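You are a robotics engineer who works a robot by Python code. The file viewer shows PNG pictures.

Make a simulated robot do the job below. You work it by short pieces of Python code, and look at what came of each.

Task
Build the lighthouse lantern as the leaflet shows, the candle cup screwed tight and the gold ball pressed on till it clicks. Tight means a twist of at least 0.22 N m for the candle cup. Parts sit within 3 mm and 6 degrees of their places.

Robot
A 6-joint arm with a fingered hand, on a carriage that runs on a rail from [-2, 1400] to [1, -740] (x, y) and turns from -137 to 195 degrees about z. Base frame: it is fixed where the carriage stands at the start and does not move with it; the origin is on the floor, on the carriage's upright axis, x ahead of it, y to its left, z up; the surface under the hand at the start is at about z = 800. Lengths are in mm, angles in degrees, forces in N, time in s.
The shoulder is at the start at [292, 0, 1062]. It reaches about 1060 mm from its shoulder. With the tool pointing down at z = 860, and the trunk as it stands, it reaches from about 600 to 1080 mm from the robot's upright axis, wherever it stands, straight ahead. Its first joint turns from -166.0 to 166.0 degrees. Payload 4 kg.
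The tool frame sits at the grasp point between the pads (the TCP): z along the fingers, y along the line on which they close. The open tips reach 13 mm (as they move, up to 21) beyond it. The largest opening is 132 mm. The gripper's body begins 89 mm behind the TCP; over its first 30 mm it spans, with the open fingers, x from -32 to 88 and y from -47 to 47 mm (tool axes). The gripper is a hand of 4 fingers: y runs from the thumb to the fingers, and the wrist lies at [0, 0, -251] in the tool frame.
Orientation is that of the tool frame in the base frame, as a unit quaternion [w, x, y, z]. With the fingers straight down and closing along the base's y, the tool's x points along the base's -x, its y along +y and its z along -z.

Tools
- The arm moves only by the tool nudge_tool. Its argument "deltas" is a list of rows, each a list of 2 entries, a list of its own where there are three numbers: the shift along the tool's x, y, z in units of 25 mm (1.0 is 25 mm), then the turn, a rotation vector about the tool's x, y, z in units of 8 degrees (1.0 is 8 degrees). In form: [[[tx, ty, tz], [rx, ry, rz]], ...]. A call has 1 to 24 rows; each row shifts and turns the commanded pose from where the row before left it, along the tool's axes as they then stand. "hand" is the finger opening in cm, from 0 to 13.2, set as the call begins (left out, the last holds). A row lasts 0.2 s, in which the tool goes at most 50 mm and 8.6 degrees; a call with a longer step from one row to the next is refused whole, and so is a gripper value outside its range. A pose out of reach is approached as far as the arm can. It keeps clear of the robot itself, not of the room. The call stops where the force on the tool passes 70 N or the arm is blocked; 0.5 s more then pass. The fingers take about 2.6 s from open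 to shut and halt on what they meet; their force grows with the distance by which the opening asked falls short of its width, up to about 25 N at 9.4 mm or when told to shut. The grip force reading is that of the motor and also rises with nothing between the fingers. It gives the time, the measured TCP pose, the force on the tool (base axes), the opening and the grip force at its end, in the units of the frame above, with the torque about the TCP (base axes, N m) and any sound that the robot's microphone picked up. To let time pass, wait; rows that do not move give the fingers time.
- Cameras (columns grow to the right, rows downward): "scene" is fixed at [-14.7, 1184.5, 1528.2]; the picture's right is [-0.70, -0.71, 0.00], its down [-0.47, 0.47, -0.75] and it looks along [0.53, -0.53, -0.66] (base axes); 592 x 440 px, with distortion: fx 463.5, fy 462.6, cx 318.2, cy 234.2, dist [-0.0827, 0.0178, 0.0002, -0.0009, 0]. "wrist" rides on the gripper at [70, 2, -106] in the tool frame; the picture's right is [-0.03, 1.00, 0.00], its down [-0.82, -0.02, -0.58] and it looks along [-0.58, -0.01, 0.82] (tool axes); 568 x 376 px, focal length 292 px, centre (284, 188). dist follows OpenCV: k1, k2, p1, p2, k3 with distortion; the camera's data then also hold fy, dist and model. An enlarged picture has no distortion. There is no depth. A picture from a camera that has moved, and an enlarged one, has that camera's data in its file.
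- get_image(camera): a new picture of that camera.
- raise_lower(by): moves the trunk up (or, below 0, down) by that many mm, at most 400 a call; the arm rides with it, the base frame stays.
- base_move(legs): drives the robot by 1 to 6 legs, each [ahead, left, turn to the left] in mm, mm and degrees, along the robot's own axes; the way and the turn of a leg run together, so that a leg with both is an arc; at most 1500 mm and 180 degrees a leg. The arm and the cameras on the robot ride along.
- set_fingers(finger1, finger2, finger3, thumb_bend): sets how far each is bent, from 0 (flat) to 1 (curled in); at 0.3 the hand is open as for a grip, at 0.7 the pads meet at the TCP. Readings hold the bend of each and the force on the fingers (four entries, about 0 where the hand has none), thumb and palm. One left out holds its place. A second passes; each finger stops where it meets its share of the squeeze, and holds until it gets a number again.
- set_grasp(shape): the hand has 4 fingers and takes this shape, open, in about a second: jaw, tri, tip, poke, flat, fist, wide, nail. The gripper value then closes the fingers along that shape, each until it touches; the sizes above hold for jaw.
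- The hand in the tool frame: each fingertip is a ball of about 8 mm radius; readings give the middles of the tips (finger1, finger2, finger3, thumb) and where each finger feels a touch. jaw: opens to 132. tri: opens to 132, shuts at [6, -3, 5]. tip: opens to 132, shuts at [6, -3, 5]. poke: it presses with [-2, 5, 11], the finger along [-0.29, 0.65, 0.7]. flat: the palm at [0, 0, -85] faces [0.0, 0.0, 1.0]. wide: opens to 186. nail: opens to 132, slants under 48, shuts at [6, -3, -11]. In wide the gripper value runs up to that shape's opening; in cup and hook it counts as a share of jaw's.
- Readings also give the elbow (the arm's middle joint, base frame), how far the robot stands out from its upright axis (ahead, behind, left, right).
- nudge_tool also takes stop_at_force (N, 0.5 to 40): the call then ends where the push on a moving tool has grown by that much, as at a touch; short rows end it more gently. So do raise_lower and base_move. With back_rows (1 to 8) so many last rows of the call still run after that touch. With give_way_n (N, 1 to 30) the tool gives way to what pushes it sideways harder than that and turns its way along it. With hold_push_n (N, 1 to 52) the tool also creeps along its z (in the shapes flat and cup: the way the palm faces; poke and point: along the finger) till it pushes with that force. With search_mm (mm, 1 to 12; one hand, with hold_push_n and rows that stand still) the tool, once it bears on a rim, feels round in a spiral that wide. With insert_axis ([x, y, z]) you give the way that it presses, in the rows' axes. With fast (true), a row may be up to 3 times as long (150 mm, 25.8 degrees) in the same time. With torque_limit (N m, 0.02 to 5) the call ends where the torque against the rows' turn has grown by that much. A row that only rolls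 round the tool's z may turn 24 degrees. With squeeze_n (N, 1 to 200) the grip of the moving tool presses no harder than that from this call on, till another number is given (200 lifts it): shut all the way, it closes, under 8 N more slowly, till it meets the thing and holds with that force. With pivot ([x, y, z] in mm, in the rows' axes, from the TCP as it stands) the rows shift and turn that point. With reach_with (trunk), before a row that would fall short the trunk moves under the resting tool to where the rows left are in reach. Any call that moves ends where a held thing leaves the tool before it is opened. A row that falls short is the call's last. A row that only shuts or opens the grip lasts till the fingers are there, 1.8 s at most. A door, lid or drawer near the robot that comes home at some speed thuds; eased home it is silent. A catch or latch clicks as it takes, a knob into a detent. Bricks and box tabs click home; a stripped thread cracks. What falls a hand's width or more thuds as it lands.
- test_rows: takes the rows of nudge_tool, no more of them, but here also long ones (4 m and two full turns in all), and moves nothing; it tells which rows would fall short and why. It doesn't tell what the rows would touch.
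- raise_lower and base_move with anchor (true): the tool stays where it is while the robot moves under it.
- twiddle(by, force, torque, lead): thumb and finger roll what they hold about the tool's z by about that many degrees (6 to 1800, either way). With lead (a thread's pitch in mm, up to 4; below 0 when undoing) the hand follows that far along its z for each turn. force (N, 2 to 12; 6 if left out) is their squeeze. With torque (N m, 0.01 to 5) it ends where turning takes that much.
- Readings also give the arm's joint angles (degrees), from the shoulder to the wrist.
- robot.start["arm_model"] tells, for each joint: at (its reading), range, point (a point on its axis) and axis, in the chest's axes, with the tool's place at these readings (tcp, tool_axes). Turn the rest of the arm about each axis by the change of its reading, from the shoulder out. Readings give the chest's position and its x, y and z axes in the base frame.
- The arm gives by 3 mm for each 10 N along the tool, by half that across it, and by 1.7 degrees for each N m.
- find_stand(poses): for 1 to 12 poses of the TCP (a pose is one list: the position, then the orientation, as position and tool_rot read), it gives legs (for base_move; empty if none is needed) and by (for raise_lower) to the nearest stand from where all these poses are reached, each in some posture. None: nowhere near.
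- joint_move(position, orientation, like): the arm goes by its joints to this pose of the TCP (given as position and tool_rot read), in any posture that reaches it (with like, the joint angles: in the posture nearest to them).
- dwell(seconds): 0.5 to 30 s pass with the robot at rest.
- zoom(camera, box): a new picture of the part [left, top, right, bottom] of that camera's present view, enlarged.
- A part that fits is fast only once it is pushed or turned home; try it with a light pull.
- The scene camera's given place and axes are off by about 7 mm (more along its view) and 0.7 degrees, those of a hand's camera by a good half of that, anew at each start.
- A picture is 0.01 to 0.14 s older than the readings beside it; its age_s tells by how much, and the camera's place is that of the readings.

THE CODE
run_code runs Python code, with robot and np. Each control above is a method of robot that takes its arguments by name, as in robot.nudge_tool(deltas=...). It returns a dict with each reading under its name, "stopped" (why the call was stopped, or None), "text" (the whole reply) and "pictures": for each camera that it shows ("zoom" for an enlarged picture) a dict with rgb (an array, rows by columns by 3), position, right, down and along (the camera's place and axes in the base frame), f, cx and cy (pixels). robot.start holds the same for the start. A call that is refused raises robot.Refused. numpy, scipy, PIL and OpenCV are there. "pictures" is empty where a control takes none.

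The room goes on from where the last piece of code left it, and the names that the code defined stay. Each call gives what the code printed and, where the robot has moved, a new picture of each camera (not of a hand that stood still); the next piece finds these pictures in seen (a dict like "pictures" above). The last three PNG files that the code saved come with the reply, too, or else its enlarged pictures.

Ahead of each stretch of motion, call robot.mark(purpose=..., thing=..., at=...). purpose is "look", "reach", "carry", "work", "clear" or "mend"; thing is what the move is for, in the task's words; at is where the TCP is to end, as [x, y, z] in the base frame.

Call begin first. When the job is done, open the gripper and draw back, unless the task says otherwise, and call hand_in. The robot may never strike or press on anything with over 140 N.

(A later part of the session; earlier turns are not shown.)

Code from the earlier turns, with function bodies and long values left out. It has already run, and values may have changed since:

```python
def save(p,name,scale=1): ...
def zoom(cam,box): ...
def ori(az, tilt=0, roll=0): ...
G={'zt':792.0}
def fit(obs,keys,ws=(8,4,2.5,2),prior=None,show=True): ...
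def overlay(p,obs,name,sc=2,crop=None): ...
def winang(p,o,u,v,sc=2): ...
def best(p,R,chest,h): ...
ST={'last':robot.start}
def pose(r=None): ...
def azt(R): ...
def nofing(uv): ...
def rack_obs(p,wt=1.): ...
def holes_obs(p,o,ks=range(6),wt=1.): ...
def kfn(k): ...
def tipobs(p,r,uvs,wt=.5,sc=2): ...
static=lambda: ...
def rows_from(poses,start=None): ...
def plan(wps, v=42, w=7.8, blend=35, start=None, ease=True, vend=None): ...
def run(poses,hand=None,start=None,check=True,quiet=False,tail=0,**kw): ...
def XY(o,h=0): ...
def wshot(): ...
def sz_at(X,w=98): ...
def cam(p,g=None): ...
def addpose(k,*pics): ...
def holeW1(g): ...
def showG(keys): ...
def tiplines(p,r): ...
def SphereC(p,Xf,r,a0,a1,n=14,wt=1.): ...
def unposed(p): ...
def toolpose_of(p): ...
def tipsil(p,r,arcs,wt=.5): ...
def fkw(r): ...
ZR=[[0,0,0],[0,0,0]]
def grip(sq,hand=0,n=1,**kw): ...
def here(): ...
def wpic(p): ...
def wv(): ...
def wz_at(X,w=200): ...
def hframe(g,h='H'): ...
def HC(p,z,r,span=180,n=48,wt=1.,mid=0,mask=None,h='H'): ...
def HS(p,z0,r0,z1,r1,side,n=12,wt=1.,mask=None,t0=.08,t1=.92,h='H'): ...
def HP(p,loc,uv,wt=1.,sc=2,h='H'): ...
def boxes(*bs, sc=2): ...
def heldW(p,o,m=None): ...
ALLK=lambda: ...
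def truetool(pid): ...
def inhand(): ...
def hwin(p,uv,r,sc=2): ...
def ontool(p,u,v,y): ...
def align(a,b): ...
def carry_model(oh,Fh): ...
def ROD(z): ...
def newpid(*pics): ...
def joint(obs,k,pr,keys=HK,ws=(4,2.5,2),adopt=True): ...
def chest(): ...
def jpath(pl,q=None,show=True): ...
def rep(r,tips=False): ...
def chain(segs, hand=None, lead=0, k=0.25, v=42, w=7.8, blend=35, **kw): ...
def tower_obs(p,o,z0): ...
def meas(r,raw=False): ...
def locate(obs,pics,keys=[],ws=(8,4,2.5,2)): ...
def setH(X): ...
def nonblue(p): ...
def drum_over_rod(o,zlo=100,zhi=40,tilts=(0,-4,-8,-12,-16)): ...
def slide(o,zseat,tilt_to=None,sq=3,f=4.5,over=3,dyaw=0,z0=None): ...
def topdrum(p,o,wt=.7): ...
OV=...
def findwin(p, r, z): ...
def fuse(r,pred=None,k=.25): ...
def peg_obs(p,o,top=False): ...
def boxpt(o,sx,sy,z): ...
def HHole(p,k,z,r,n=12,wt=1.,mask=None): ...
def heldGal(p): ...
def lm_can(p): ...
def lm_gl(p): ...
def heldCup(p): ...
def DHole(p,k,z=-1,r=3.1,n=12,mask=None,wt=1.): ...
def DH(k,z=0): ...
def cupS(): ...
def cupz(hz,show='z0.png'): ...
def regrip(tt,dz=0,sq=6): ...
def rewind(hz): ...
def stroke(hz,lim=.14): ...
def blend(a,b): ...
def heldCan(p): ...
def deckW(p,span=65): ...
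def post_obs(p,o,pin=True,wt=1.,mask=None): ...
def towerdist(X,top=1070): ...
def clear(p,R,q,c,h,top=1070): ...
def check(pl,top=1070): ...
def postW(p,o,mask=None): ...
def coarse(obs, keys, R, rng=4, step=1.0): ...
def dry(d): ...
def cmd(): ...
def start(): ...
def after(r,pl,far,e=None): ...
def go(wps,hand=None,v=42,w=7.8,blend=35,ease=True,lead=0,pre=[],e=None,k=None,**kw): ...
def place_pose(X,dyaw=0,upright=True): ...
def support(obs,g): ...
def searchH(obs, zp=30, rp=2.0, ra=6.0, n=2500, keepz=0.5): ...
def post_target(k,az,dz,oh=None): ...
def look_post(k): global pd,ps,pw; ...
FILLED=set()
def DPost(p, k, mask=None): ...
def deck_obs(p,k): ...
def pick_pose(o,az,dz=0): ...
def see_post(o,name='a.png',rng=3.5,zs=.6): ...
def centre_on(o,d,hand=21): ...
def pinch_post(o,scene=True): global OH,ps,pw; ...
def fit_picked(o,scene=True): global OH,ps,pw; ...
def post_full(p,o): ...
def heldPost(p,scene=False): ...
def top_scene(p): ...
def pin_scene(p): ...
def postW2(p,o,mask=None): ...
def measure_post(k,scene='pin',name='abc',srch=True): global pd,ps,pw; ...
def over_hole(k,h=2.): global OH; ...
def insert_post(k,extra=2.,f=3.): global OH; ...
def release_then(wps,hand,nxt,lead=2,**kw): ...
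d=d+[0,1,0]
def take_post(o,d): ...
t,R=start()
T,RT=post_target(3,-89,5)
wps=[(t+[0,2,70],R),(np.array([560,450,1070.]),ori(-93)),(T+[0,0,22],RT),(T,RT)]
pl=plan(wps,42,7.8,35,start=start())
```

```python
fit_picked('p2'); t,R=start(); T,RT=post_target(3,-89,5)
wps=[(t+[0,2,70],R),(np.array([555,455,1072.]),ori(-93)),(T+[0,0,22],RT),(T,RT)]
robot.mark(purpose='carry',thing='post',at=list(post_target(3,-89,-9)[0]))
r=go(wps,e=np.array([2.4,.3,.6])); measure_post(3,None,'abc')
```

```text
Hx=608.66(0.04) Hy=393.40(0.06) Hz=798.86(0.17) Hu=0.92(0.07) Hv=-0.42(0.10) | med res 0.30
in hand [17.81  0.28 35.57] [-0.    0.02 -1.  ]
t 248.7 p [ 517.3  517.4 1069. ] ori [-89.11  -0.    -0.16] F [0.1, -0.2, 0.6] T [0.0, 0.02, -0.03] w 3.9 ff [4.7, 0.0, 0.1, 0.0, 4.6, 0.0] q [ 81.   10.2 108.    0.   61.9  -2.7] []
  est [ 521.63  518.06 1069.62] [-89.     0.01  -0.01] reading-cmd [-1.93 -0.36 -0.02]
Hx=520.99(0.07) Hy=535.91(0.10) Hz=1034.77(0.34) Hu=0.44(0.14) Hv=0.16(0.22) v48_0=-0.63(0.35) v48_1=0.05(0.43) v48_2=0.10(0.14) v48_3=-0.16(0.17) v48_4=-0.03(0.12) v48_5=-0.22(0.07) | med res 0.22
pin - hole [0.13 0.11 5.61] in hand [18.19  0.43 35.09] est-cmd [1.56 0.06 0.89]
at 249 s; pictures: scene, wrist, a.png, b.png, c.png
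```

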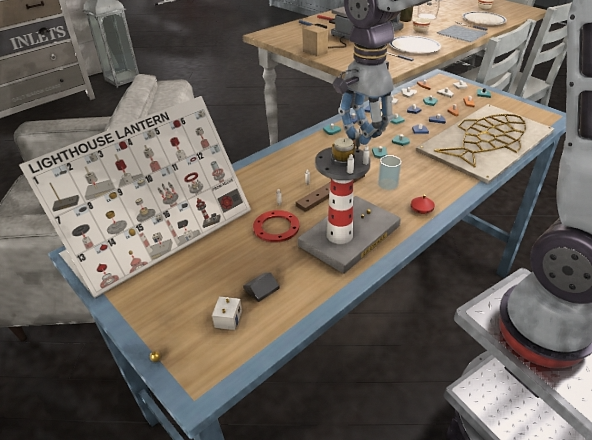

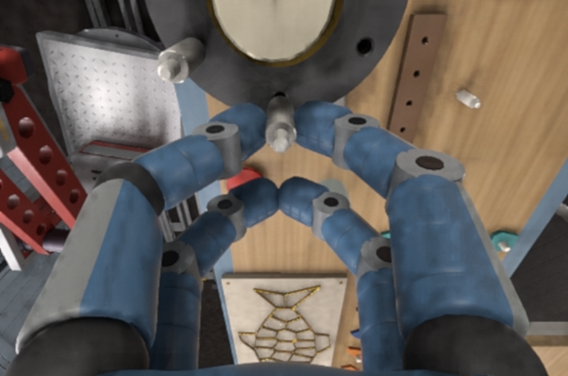

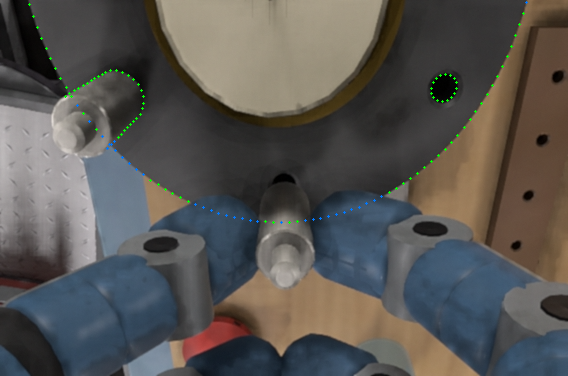

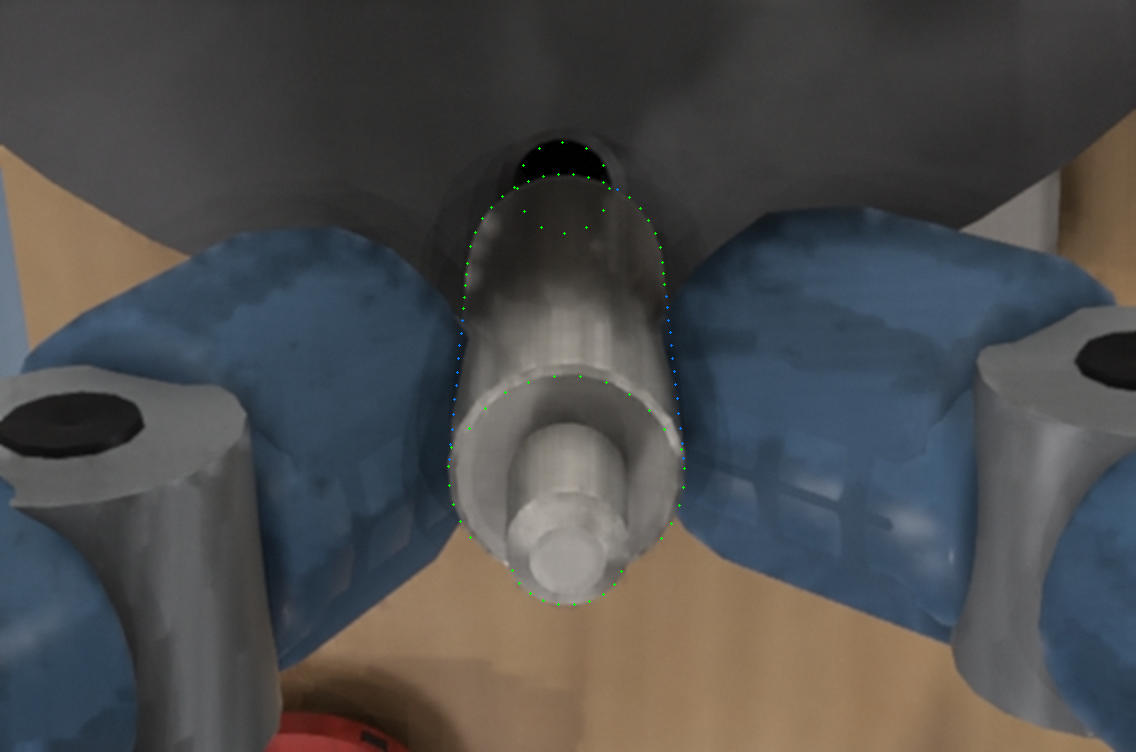

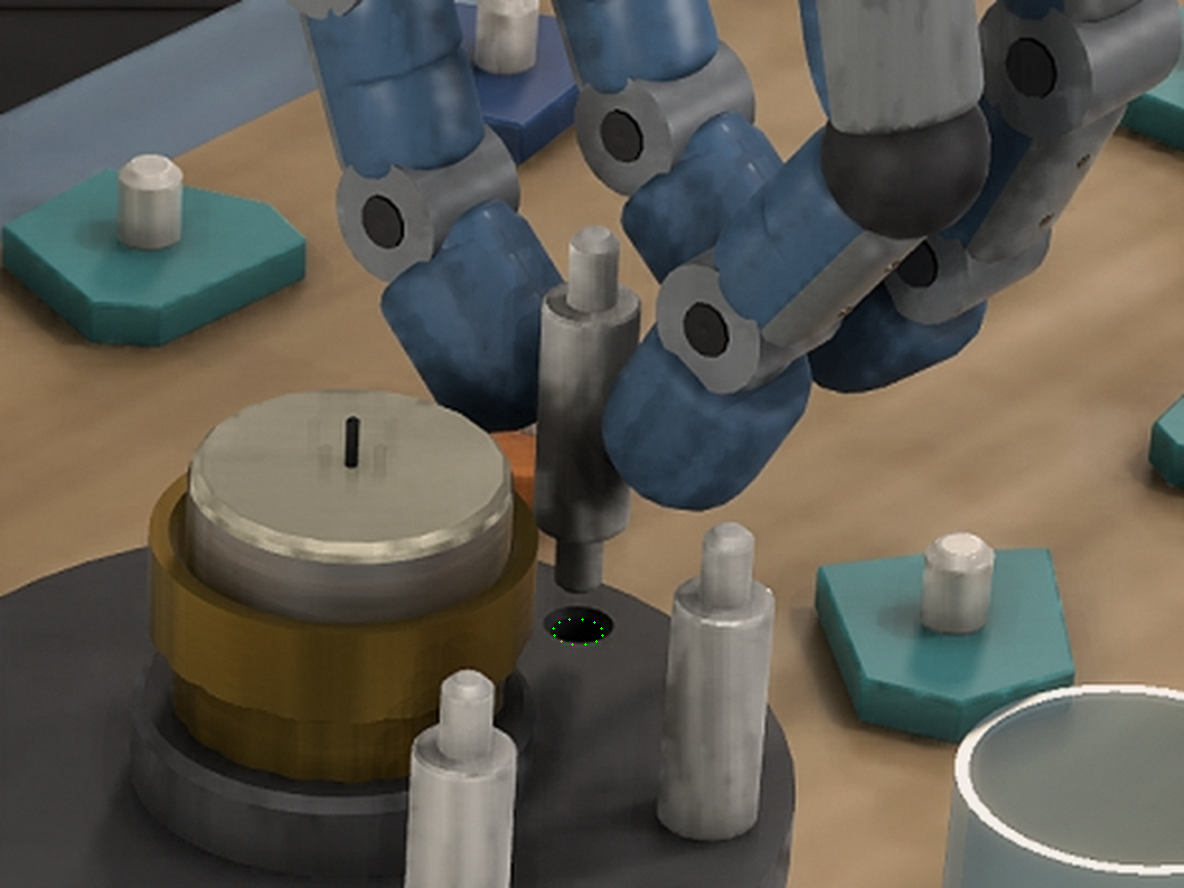

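```python
r=insert_post(3,extra=1.5); measure_post(3,'top','c')
for o in('p3','p4'):
    p=sz_at(XY(o,25),50); ob=post_full(p,o); fit(ob,[o+'x',o+'y'],ws=(5,3,2)); overlay(p,ob,o+'.png',sc=1)
t,R=start(); T,RT=pick_pose('p3',-29,4)
wps=[(t+[0,0,45],R),(np.array([640,440,1060.]),ori(-58)),(T+[-6,4,80],RT),(T,RT)]
pl=plan(wps,42,7.8,35,start=start()); cl=check(pl); print(T,[p.round(0) for p,_ in pl])
```

```text
t 250.3 p [ 518.2  517.8 1053.2] ori [-89.11  -0.08  -0.08] F [0.4, -0.3, 2.3] T [0.06, -0.01, -0.01] w 3.9 ff [4.7, 0.0, 0.1, 0.1, 5.3, 0.0] q [ 81.   11.  109.5   0.1  59.6  -2.8] []
est [ 520.46  517.63 1053.8 ] planned seat 1055.303933159311
   wrist only [-0.01 -0.06 -9.47]
Hx=520.90(0.06) Hy=535.98(0.06) Hz=1020.49(0.11) Hu=-0.04(0.13) Hv=0.87(0.13) v49_0=0.35(0.30) v49_1=0.04(0.23) v49_2=0.82(0.10) v49_3=-0.03(0.10) v49_4=-0.08(0.11) v49_5=-0.23(0.07) | med res 0.27
pin - hole [ 0.04  0.18 -8.68] in hand [18.37  0.41 34.16] est-cmd [ 1.93 -0.06  1.61]
p3x=742.55(0.34) p3y=361.43(0.37) | med res 0.36
p4x=746.83(0.06) p4y=466.90(0.05) | med res 0.23
end [ 94.  58.  62.   0.  60. -75.   0.] min|J6| 60.0 J5 -0.0 0.0 J7 -75.0 -3.0 max step [2. 5. 5. 0. 4. 9.] err 0.0 rows 14
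   clearance forearm,wrist,hand [127. 110.  27.] at rows [13  0  0]
[758.22 352.17 837.83] [array([ 521.,  518., 1074.]), array([ 531.,  511., 1095.]), array([ 559.,  493., 1087.]), array([ 587.,  475., 1078.]), array([ 615.,  457., 1068.]), array([ 641.,  439., 1054.]), array([ 664.,  422., 1030.]), array([ 686.,  406., 1002.]), array([708., 389., 974.]), array([730., 373., 946.]), array([748., 359., 915.]), array([755., 354., 879.]), array([757., 353., 851.]), array([758., 352., 838.])]
at 250 s; pictures: scene, wrist, c.png, p3.png, p4.png
```

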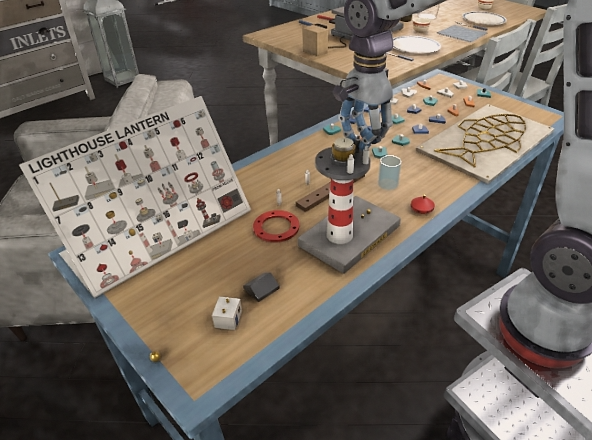

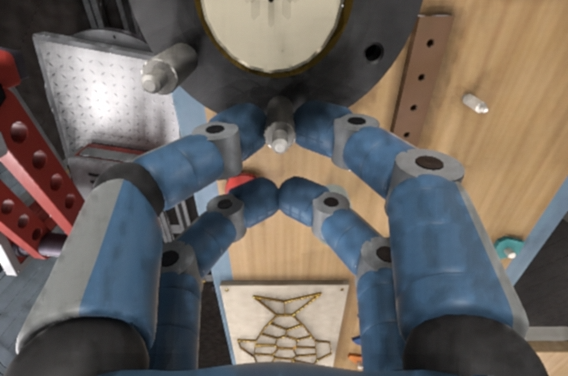

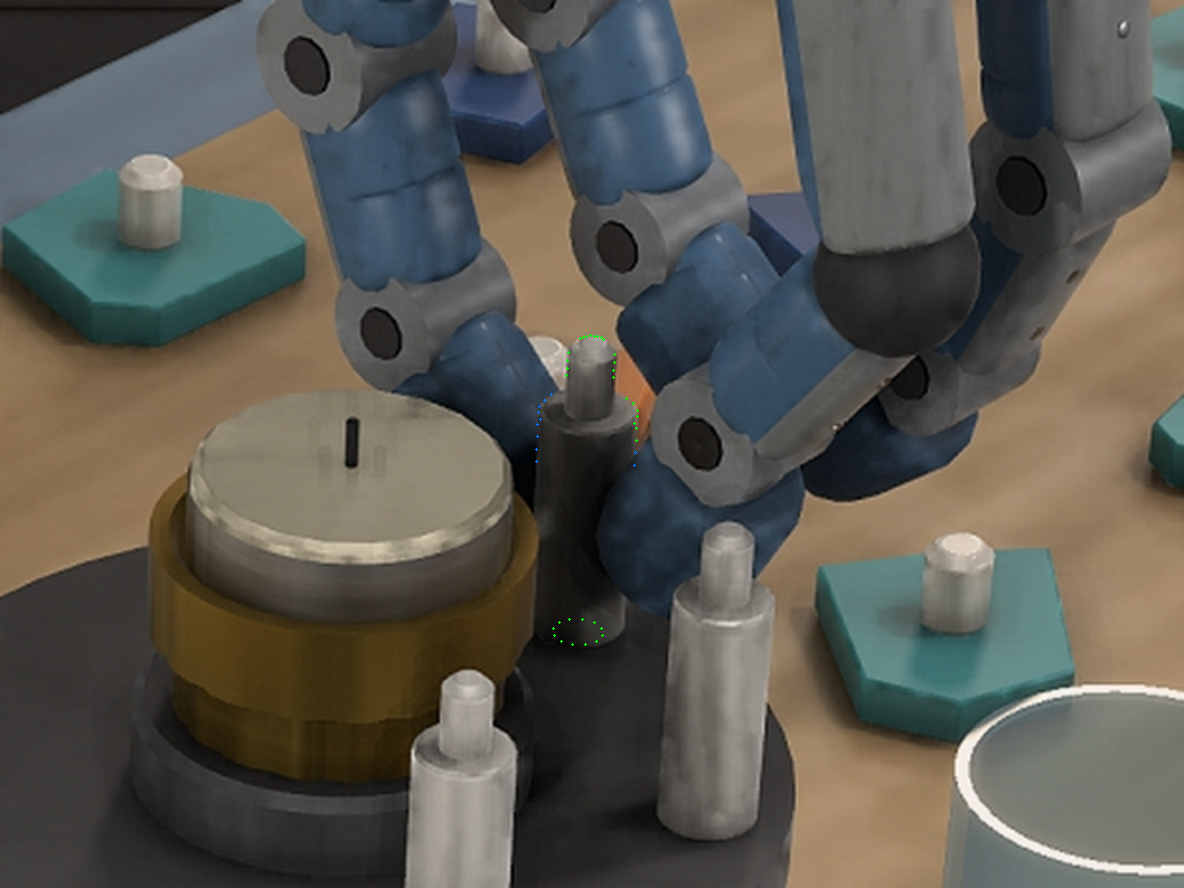

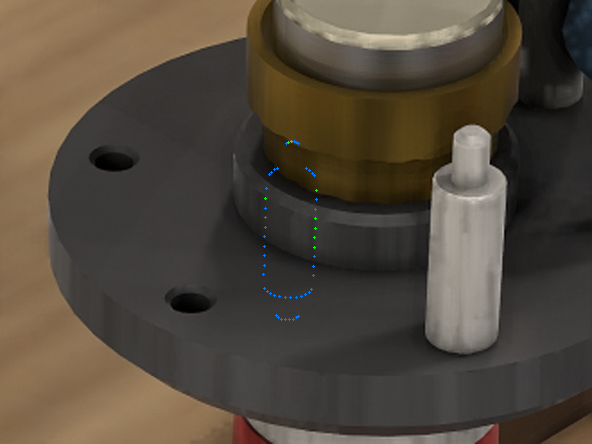

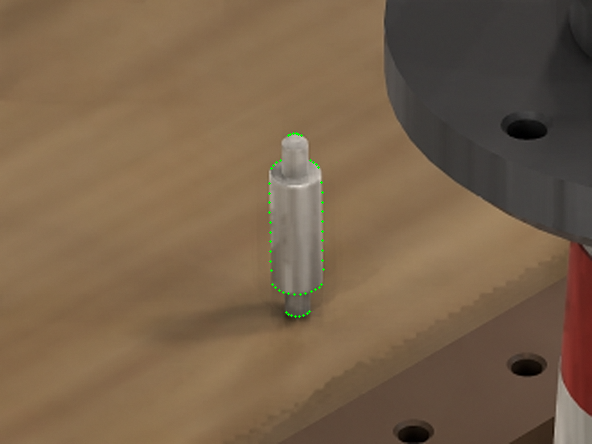

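```python
G.update(p3x=743.4,p3y=357.1)
t,R=start(); T,RT=pick_pose('p3',-29,4)
wps=[(t+[0,0,45],R),(np.array([640,440,1060.]),ori(-58)),(T+[-6,4,80],RT),(T,RT)]
r=release_then(wps,32,dict(purpose='reach',thing='post',at=list(pick_pose('p3',-29)[0])),e=np.array([1.8,0,.8]))
FILLED.add(3)
d=see_post('p3','a.png'); save(sz_at(DH(3,15),110),'c.png',1); print('est-cmd',here()[0]-ST['cmd'][0])
```

```text
opened 30.4 251.7
t 254.9 p [757.5 346.5 835.8] ori [-28.85  -0.03  -0.36] F [-0.4, -0.3, -0.3] T [-0.02, 0.02, 0.03] w 30.8 ff [0.0, 0.0, 0.0, 0.0, 0.0, 0.0] q [ 93.8  58.2  61.9  -0.3  60.  -75.5] []
  est [758.65 347.74 837.7 ] [-28.99   0.    -0.02] reading-cmd [ 0.65 -1.24 -1.1 ]
v50_0=-0.54(0.22) v50_1=-0.04(0.20) v50_2=0.46(0.17) v50_3=-0.31(0.08) v50_4=-0.01(0.08) v50_5=-0.00(0.12) | med res 0.17
post from pinch (tool axes) [-0.46  1.14  4.47]
est-cmd [ 1.27 -0.62  1.46]
at 255 s; pictures: scene, wrist, a.png, c.png
```

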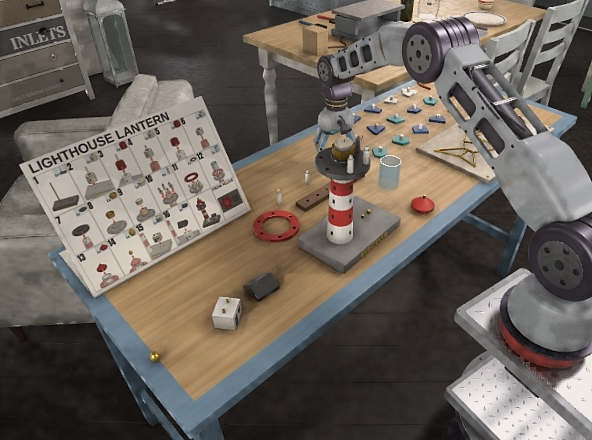

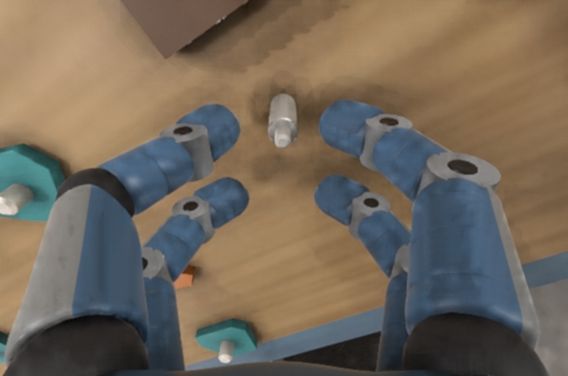

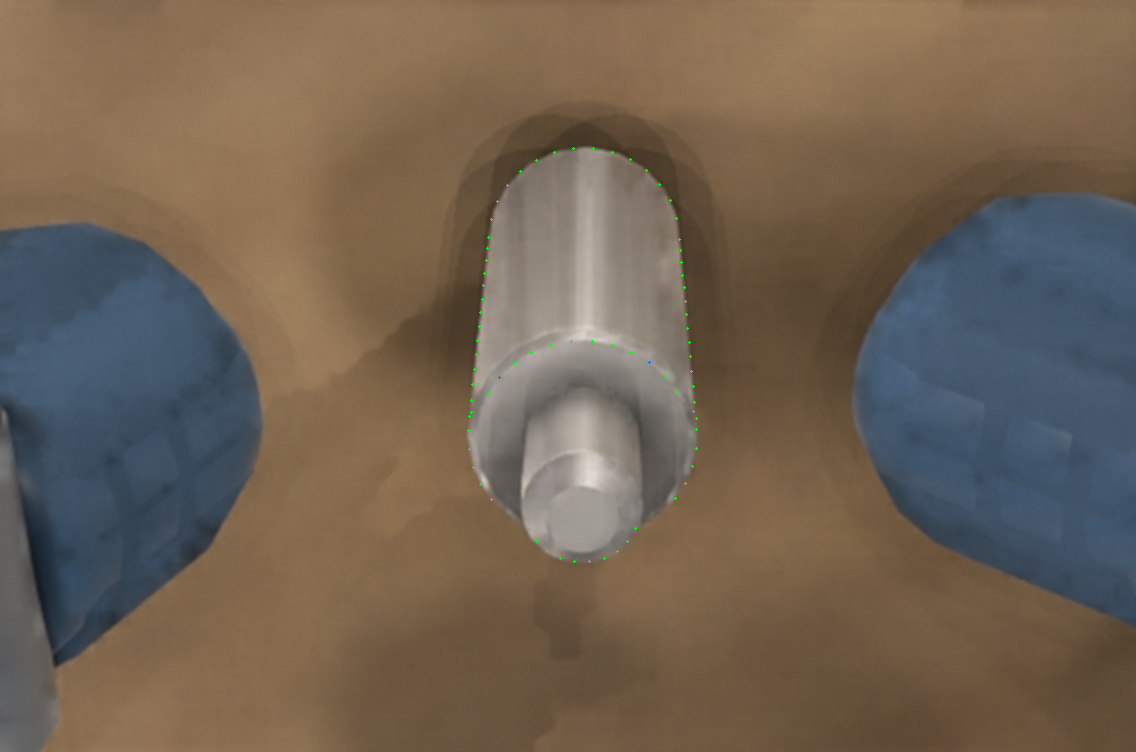

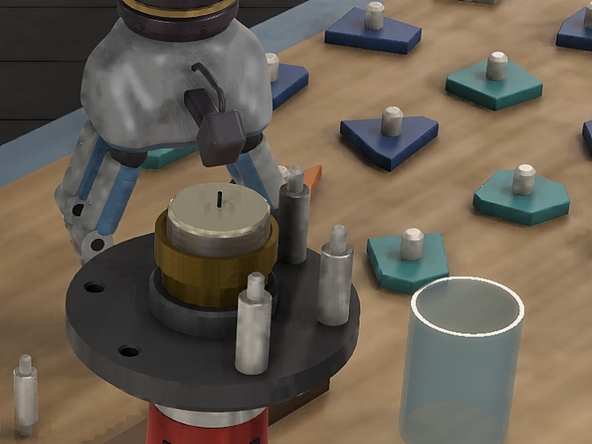

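```python
def take_post(o,d):
    d=centre_on(o,d*[1,1,.95])
    if np.abs(d[:2]).max()>1.8: print('OFF, not closing'); return False
    r=grip(5)
    if r['finger forces'][0]<2: r=grip(5)
    ST['cmd']=cmd(); ST['est']=(ST['est'][0],ST['cmd'][1]); fit_picked(o); return True
ok=take_post('p3',d)
t,R=start(); T,RT=post_target(4,-29,5)
wps=[(t+[-3,3,45],R),(np.array([625,505,1075.]),RT),(T+[0,0,22],RT),(T,RT)]
pl=plan(wps,42,7.8,35,start=start()); cl=check(pl); print(T,[p.round(0) for p,_ in pl])
```

```text
t 255.8 p [757.8 347.8 832.8] ori [-28.85   0.09  -0.33] F [0.3, 0.5, 0.5] T [0.01, 0.0, 0.01] w 24.1 ff [0.0, 0.0, 0.0, 0.0, 0.0, 0.0] q [ 93.7  58.4  62.2  -0.3  59.4 -75.4] []
  est [759.08 347.87 834.11] [-28.99  -0.01  -0.01] reading-cmd [-0.16 -0.55 -0.32]
v51_0=-1.21(0.25) v51_1=1.37(0.21) v51_2=-0.20(0.16) v51_3=-0.40(0.08) v51_4=-0.13(0.09) v51_5=0.00(0.12) | med res 0.22
post from pinch (tool axes) [-1.13 -0.07  0.38]
t 257.2 p [757.8 347.8 832.9] ori [-28.85   0.09  -0.33] F [-0.2, 0.5, -0.3] T [-0.01, -0.01, 0.0] w 1.7 ff [5.6, 0.0, 0.0, 0.0, 5.7, 0.0] q [ 93.7  58.4  62.2  -0.3  59.4 -75.4] ['mean force: [0.2, 0.07, 0.22]']
  tips [[17.8, 12.0, 6.1], [-17.3, 4.6, 5.0], [-18.4, -7.0, 4.8], [17.8, -10.5, 5.2]] touch [[18.2, 6.8, 6.0], None, None, [18.6, -6.9, 5.4]]
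Hx=743.18(0.05) Hy=357.09(0.04) Hz=798.91(0.18) Hu=0.49(0.09) Hv=-0.17(0.08) | med res 0.24
in hand [17.23  0.29 35.39] [-0.01  0.   -1.  ]
end [ 77.  17.  98.   0.  65. -59.   0.] min|J6| 61.0 J5 -0.0 0.0 J7 -75.0 -59.0 max step [3. 5. 6. 0. 2. 3.] err 0.0 rows 12
   clearance forearm,wrist,hand [136. 106.  23.] at rows [ 0 11 11]
[ 575.22  550.88 1069.55] [array([757., 350., 854.]), array([748., 360., 889.]), array([730., 381., 917.]), array([712., 403., 944.]), array([693., 424., 972.]), array([ 675.,  446., 1000.]), array([ 657.,  467., 1027.]), array([ 638.,  489., 1055.]), array([ 616.,  512., 1076.]), array([ 589.,  538., 1087.]), array([ 575.,  551., 1083.]), array([ 575.,  551., 1070.])]
at 257 s; pictures: scene, wrist, a.png, b.png
```

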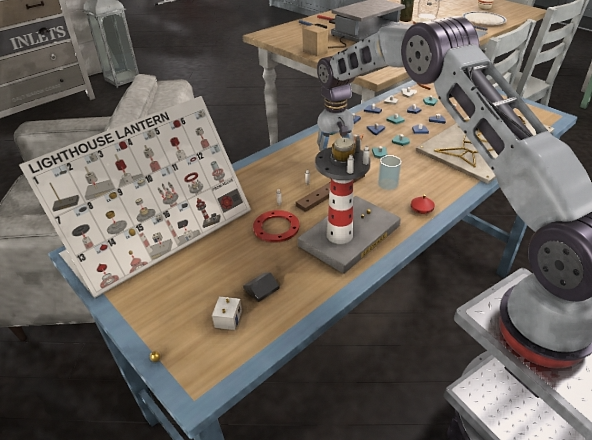

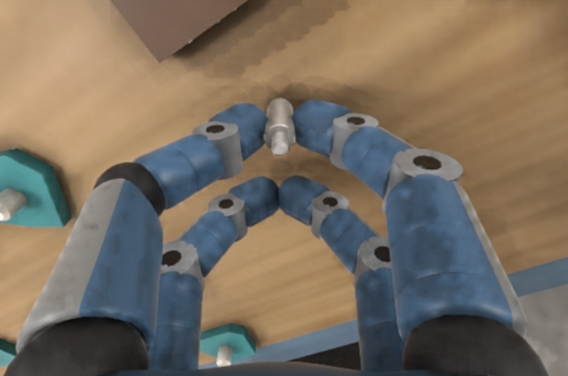

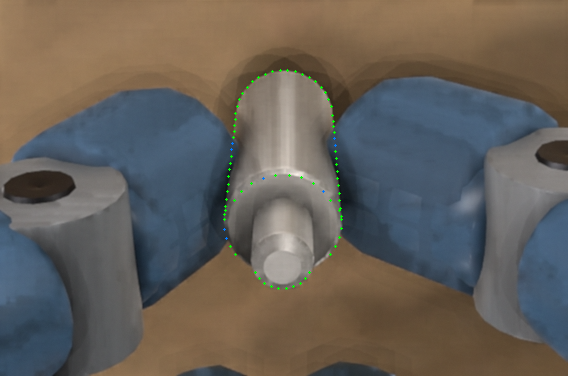

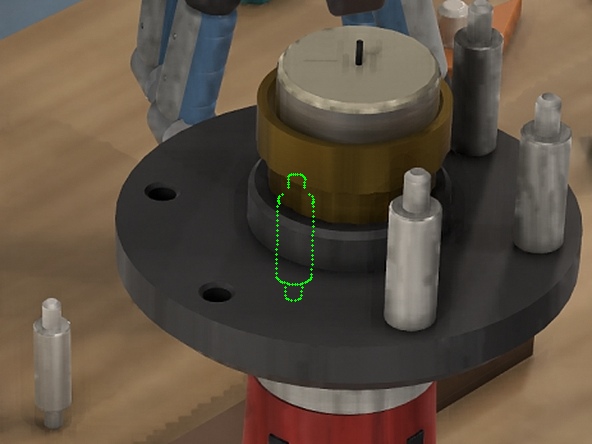

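```python
robot.mark(purpose='carry',thing='post',at=list(post_target(4,-29,-9)[0]))
r=go(wps,e=np.array([.6,0,.6])); measure_post(4,None,'abc')
```

```text
t 260.0 p [ 576.8  551.  1068.2] ori [-28.96  -0.     0.  ] F [0.2, -0.2, -0.3] T [-0.03, 0.02, 0.01] w 1.4 ff [6.3, 0.0, 0.1, 0.0, 6.2, 0.1] q [ 77.1  17.3  98.2  -0.1  64.7 -58.9] []
  est [ 575.38  550.83 1069.62] [-28.99  -0.    -0.01] reading-cmd [ 2.02  0.17 -0.82]
Hx=561.25(0.09) Hy=558.15(0.08) Hz=1034.60(0.34) Hu=0.38(0.18) Hv=-0.30(0.15) v52_0=0.57(0.29) v52_1=-1.55(0.33) v52_2=0.11(0.12) v52_3=0.00(0.11) v52_4=-0.04(0.11) v52_5=0.06(0.06) | med res 0.23
pin - hole [ 0.96 -1.34  5.44] in hand [17.24  0.53 35.16] est-cmd [ 1.28 -1.49  0.75]
at 260 s; pictures: scene, wrist, a.png, b.png, c.png
```

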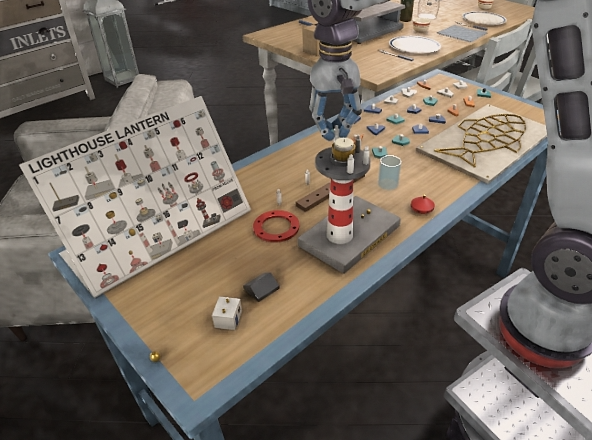

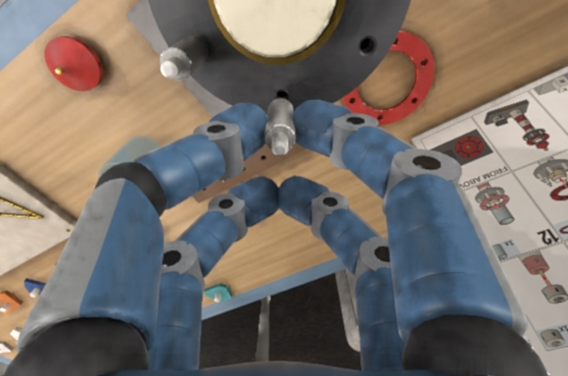

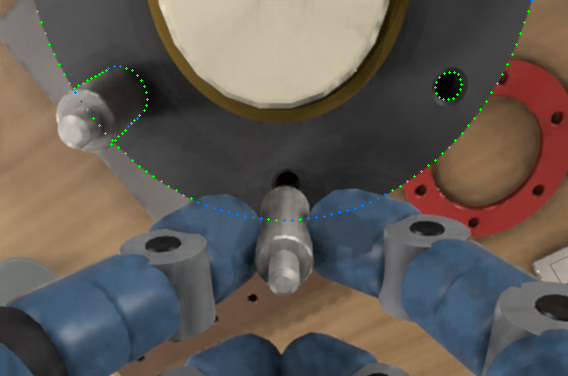

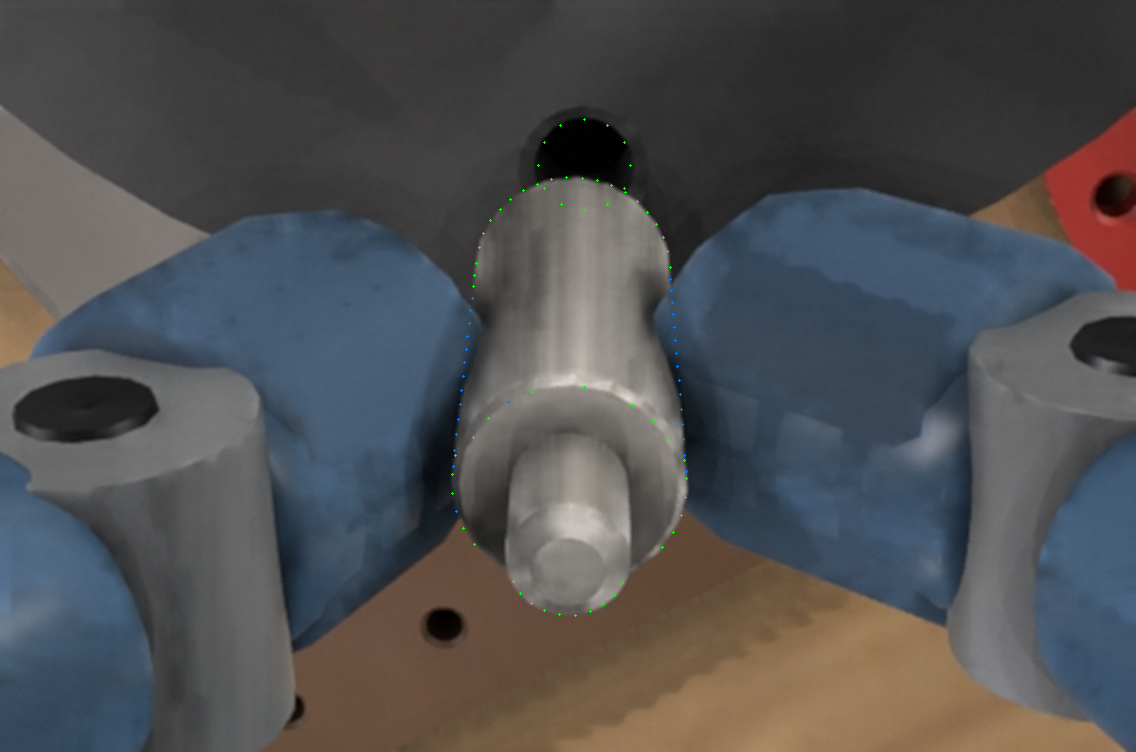

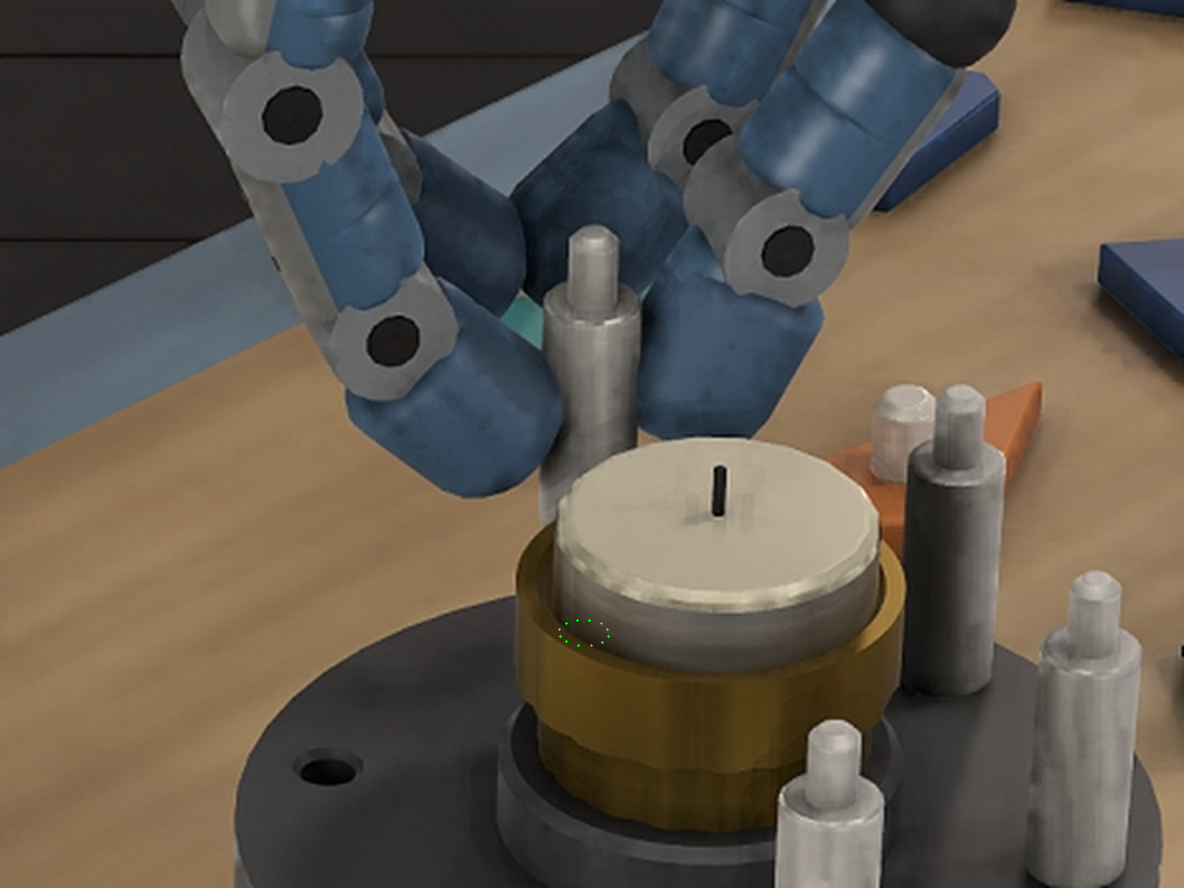

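```python
r=insert_post(4,extra=1.5); measure_post(4,'top','b')
t,R=start(); T,RT=pick_pose('p4',28,4)
wps=[(t+[0,0,42],R),(np.array([680,512,1040.]),ori(5)),(T+[-6,2,70],RT),(T,RT)]
pl=plan(wps,42,7.8,35,start=start()); cl=check(pl); print(T,[p.round(0) for p,_ in pl])
```

```text
t 261.6 p [ 573.3  552.5 1054.6] ori [-28.96  -0.     0.  ] F [-0.3, -0.2, 1.1] T [0.01, 0.04, -0.02] w 1.4 ff [6.5, 0.1, 0.1, 0.0, 6.7, 0.1] q [ 77.   17.8  99.8   0.   62.6 -58.8] []
est [ 574.93  550.82 1053.83] planned seat 1055.334552205275
   wrist only [-0.35  0.33 -8.63]
Hx=559.98(0.08) Hy=559.81(0.07) Hz=1020.36(0.26) Hu=0.05(0.14) Hv=-0.20(0.14) v53_0=-0.31(0.23) v53_1=0.26(0.27) v53_2=1.31(0.09) v53_3=-0.01(0.10) v53_4=-0.01(0.10) v53_5=0.02(0.06) | med res 0.18
pin - hole [-0.31  0.32 -8.8 ] in hand [17.06  0.54 34.8 ] est-cmd [ 1.06 -1.24  2.14]
end [  84.   56.   67.   -0.   57. -123.    0.] min|J6| 57.0 J5 -0.0 0.0 J7 -123.0 -59.0 max step [1. 5. 4. 0. 3. 8.] err 0.0 rows 13
   clearance forearm,wrist,hand [ 91. 111.  27.] at rows [12  0  0]
[763.14 475.   837.83] [array([ 575.,  551., 1075.]), array([ 584.,  547., 1092.]), array([ 607.,  539., 1080.]), array([ 629.,  531., 1067.]), array([ 652.,  522., 1055.]), array([ 674.,  514., 1041.]), array([ 694.,  505., 1015.]), array([714., 497., 982.]), array([733., 488., 949.]), array([750., 480., 916.]), array([760., 476., 879.]), array([762., 475., 851.]), array([763., 475., 838.])]
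at 262 s; pictures: scene, wrist, b.png
```

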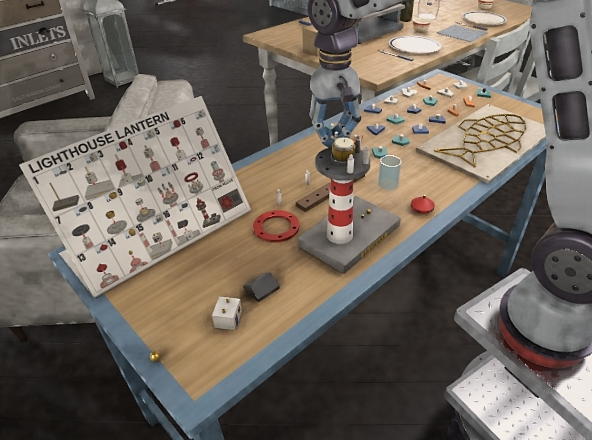

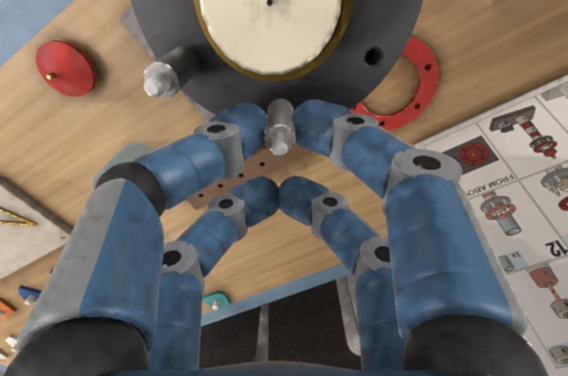

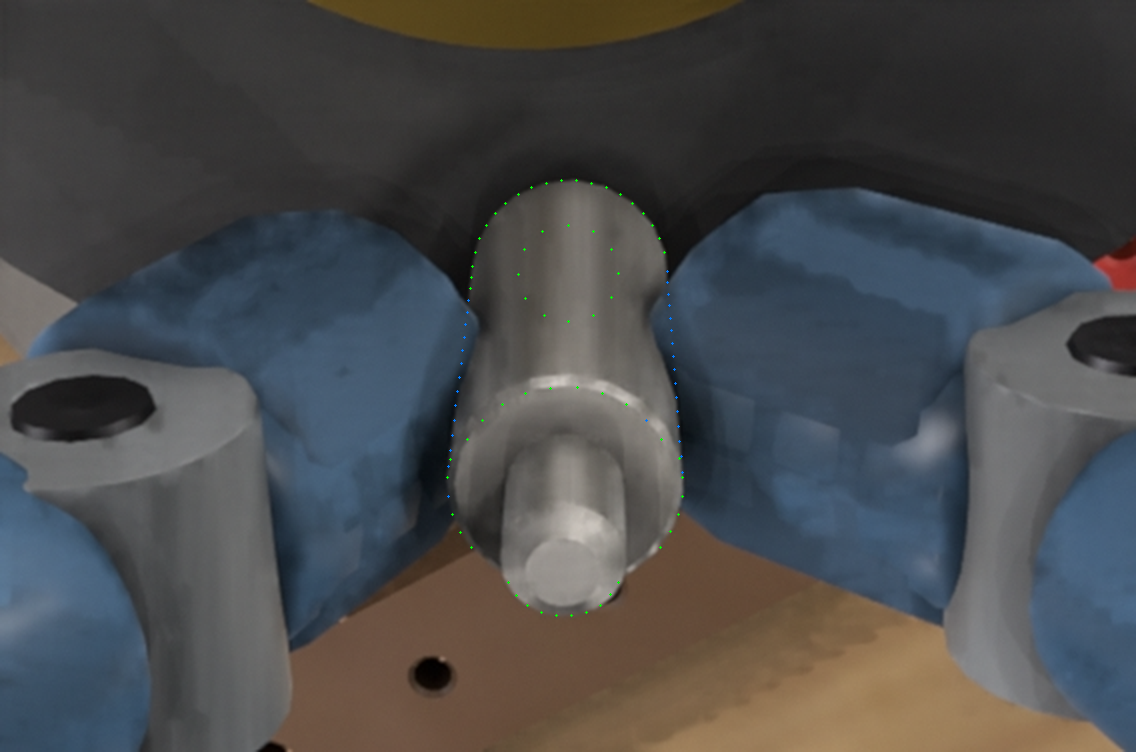

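```python
r=release_then(wps,32,dict(purpose='reach',thing='post',at=list(pick_pose('p4',28)[0])),e=np.array([1.0,-1,.8]))
FILLED.add(4)
d=see_post('p4','a.png'); save(sz_at(DH(4,15),110),'c.png',1); print('est-cmd',here()[0]-ST['cmd'][0])
```

```text
opened 33.2 263.0
t 266.1 p [761.9 476.3 835.6] ori [28.02  0.11 -0.03] F [0.3, -0.6, 0.2] T [-0.01, -0.06, 0.01] w 33.2 ff [0.0, 0.0, 0.1, 0.0, 0.0, 0.0] q [  83.7   55.5   67.5    0.1   56.8 -122.5] []
  est [762.94 475.11 838.16] [27.99  0.01  0.03] reading-cmd [-0.04  0.19 -1.76]
v54_0=0.83(0.32) v54_1=0.07(0.22) v54_2=0.93(0.21) v54_3=-0.32(0.08) v54_4=0.32(0.12) v54_5=-0.00(0.12) | med res 0.26
post from pinch (tool axes) [-0.23  0.39  4.86]
est-cmd [ 1.23 -1.52  1.2 ]
at 266 s; pictures: scene, wrist, a.png, c.png
```

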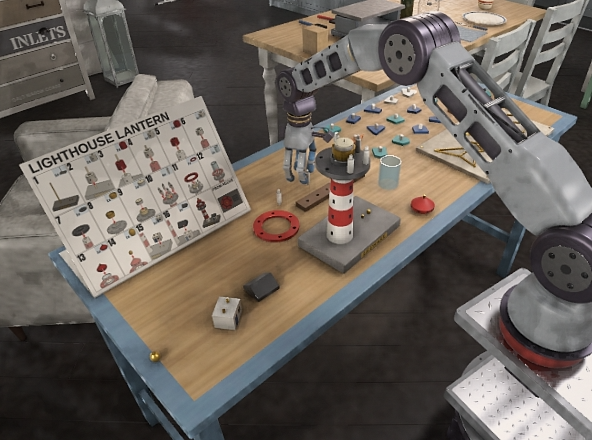

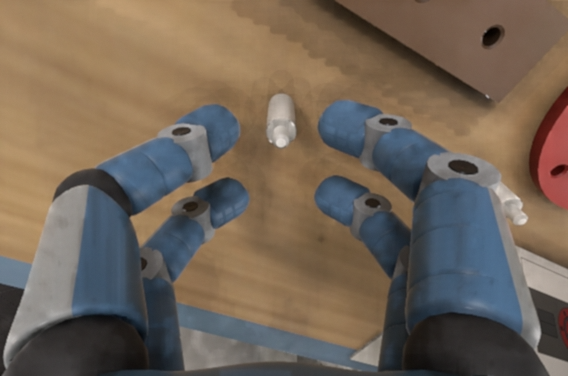

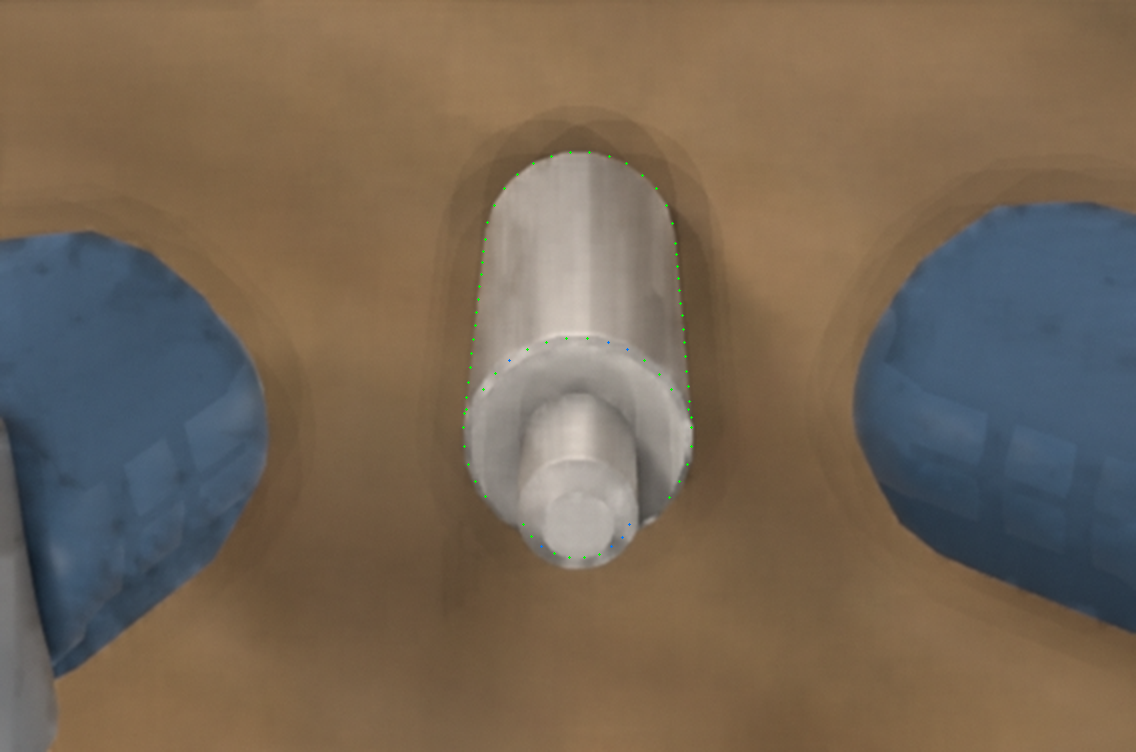

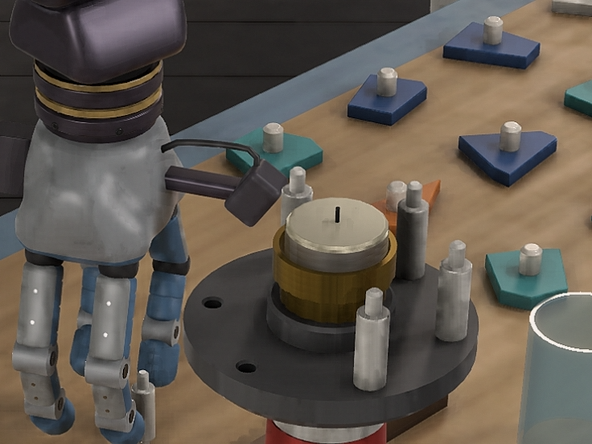

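```python
ok=take_post('p4',d+[-.3,0,-.6])
t,R=start(); T,RT=post_target(5,31,5)
wps=[(t+[-2,2,50],R),(np.array([640,595,1075.]),RT),(T+[0,0,22],RT),(T,RT)]
pl=plan(wps,42,7.8,35,start=start()); cl=check(pl); print(T,[p.round(0) for p,_ in pl])
```

```text
t 267.0 p [763.1 475.6 834. ] ori [28.02  0.19 -0.17] F [-0.6, -0.2, 0.1] T [-0.02, -0.02, -0.01] w 22.2 ff [0.0, 0.0, 0.0, 0.0, 0.0, 0.1] q [  83.7   55.9   67.4    0.1   56.5 -122.4] []
  est [763.44 475.17 834.51] [28.    0.01  0.03] reading-cmd [ 0.58 -1.33  0.19]
v55_0=0.04(0.27) v55_1=-0.09(0.18) v55_2=0.16(0.19) v55_3=0.02(0.07) v55_4=-0.15(0.11) v55_5=-0.00(0.12) | med res 0.16
post from pinch (tool axes) [0.62 0.2  0.96]
t 268.2 p [763.1 475.5 834.1] ori [28.02  0.19 -0.17] F [0.5, -0.3, -0.4] T [0.03, -0.01, 0.02] w 6.2 ff [0.5, 0.1, 0.0, 0.0, 0.5, 0.0] q [  83.7   55.9   67.4    0.    56.5 -122.4] ['mean force: [0.01, 0.0, 0.12]']
  tips [[18.2, 13.1, 4.7], [-17.6, 7.1, 4.6], [-17.7, -6.6, 5.7], [17.8, -13.1, 4.2]] touch [[19.6, 5.5, 5.7], None, None, [18.6, -4.9, 5.2]]
t 268.5 p [763.  475.5 834. ] ori [28.02  0.11 -0.03] F [-0.1, 0.6, 0.2] T [0.04, 0.03, 0.0] w 5.6 ff [2.4, 0.0, 0.1, 0.0, 2.6, 0.1] q [  83.7   55.9   67.4    0.1   56.5 -122.4] ['mean force: [-0.18, 0.02, -0.13]']
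  tips [[18.1, 11.5, 5.9], [-17.6, 7.1, 4.6], [-17.7, -6.6, 5.7], [17.5, -11.6, 4.6]] touch [[19.9, 6.2, 5.2], None, None, [18.3, -5.1, 5.4]]
Hx=746.42(0.06) Hy=466.96(0.04) Hz=799.04(0.22) Hu=0.63(0.10) Hv=-0.98(0.07) | med res 0.33
in hand [19.14  0.93 35.81] [-0.   -0.02 -1.  ]
end [  70.   18.   97.   -0.   65. -112.    0.] min|J6| 59.0 J5 -0.0 0.0 J7 -123.0 -112.0 max step [2. 5. 6. 0. 2. 2.] err 0.0 rows 11
   clearance forearm,wrist,hand [101.  98.  23.] at rows [ 0  5 10]
[ 576.37  614.54 1069.97] [array([763., 476., 856.]), array([755., 483., 893.]), array([736., 502., 925.]), array([716., 521., 956.]), array([697., 540., 987.]), array([ 677.,  559., 1017.]), array([ 657.,  579., 1048.]), array([ 632.,  596., 1073.]), array([ 596.,  608., 1087.]), array([ 577.,  614., 1084.]), array([ 576.,  615., 1070.])]
at 269 s; pictures: scene, wrist, a.png, b.png
```

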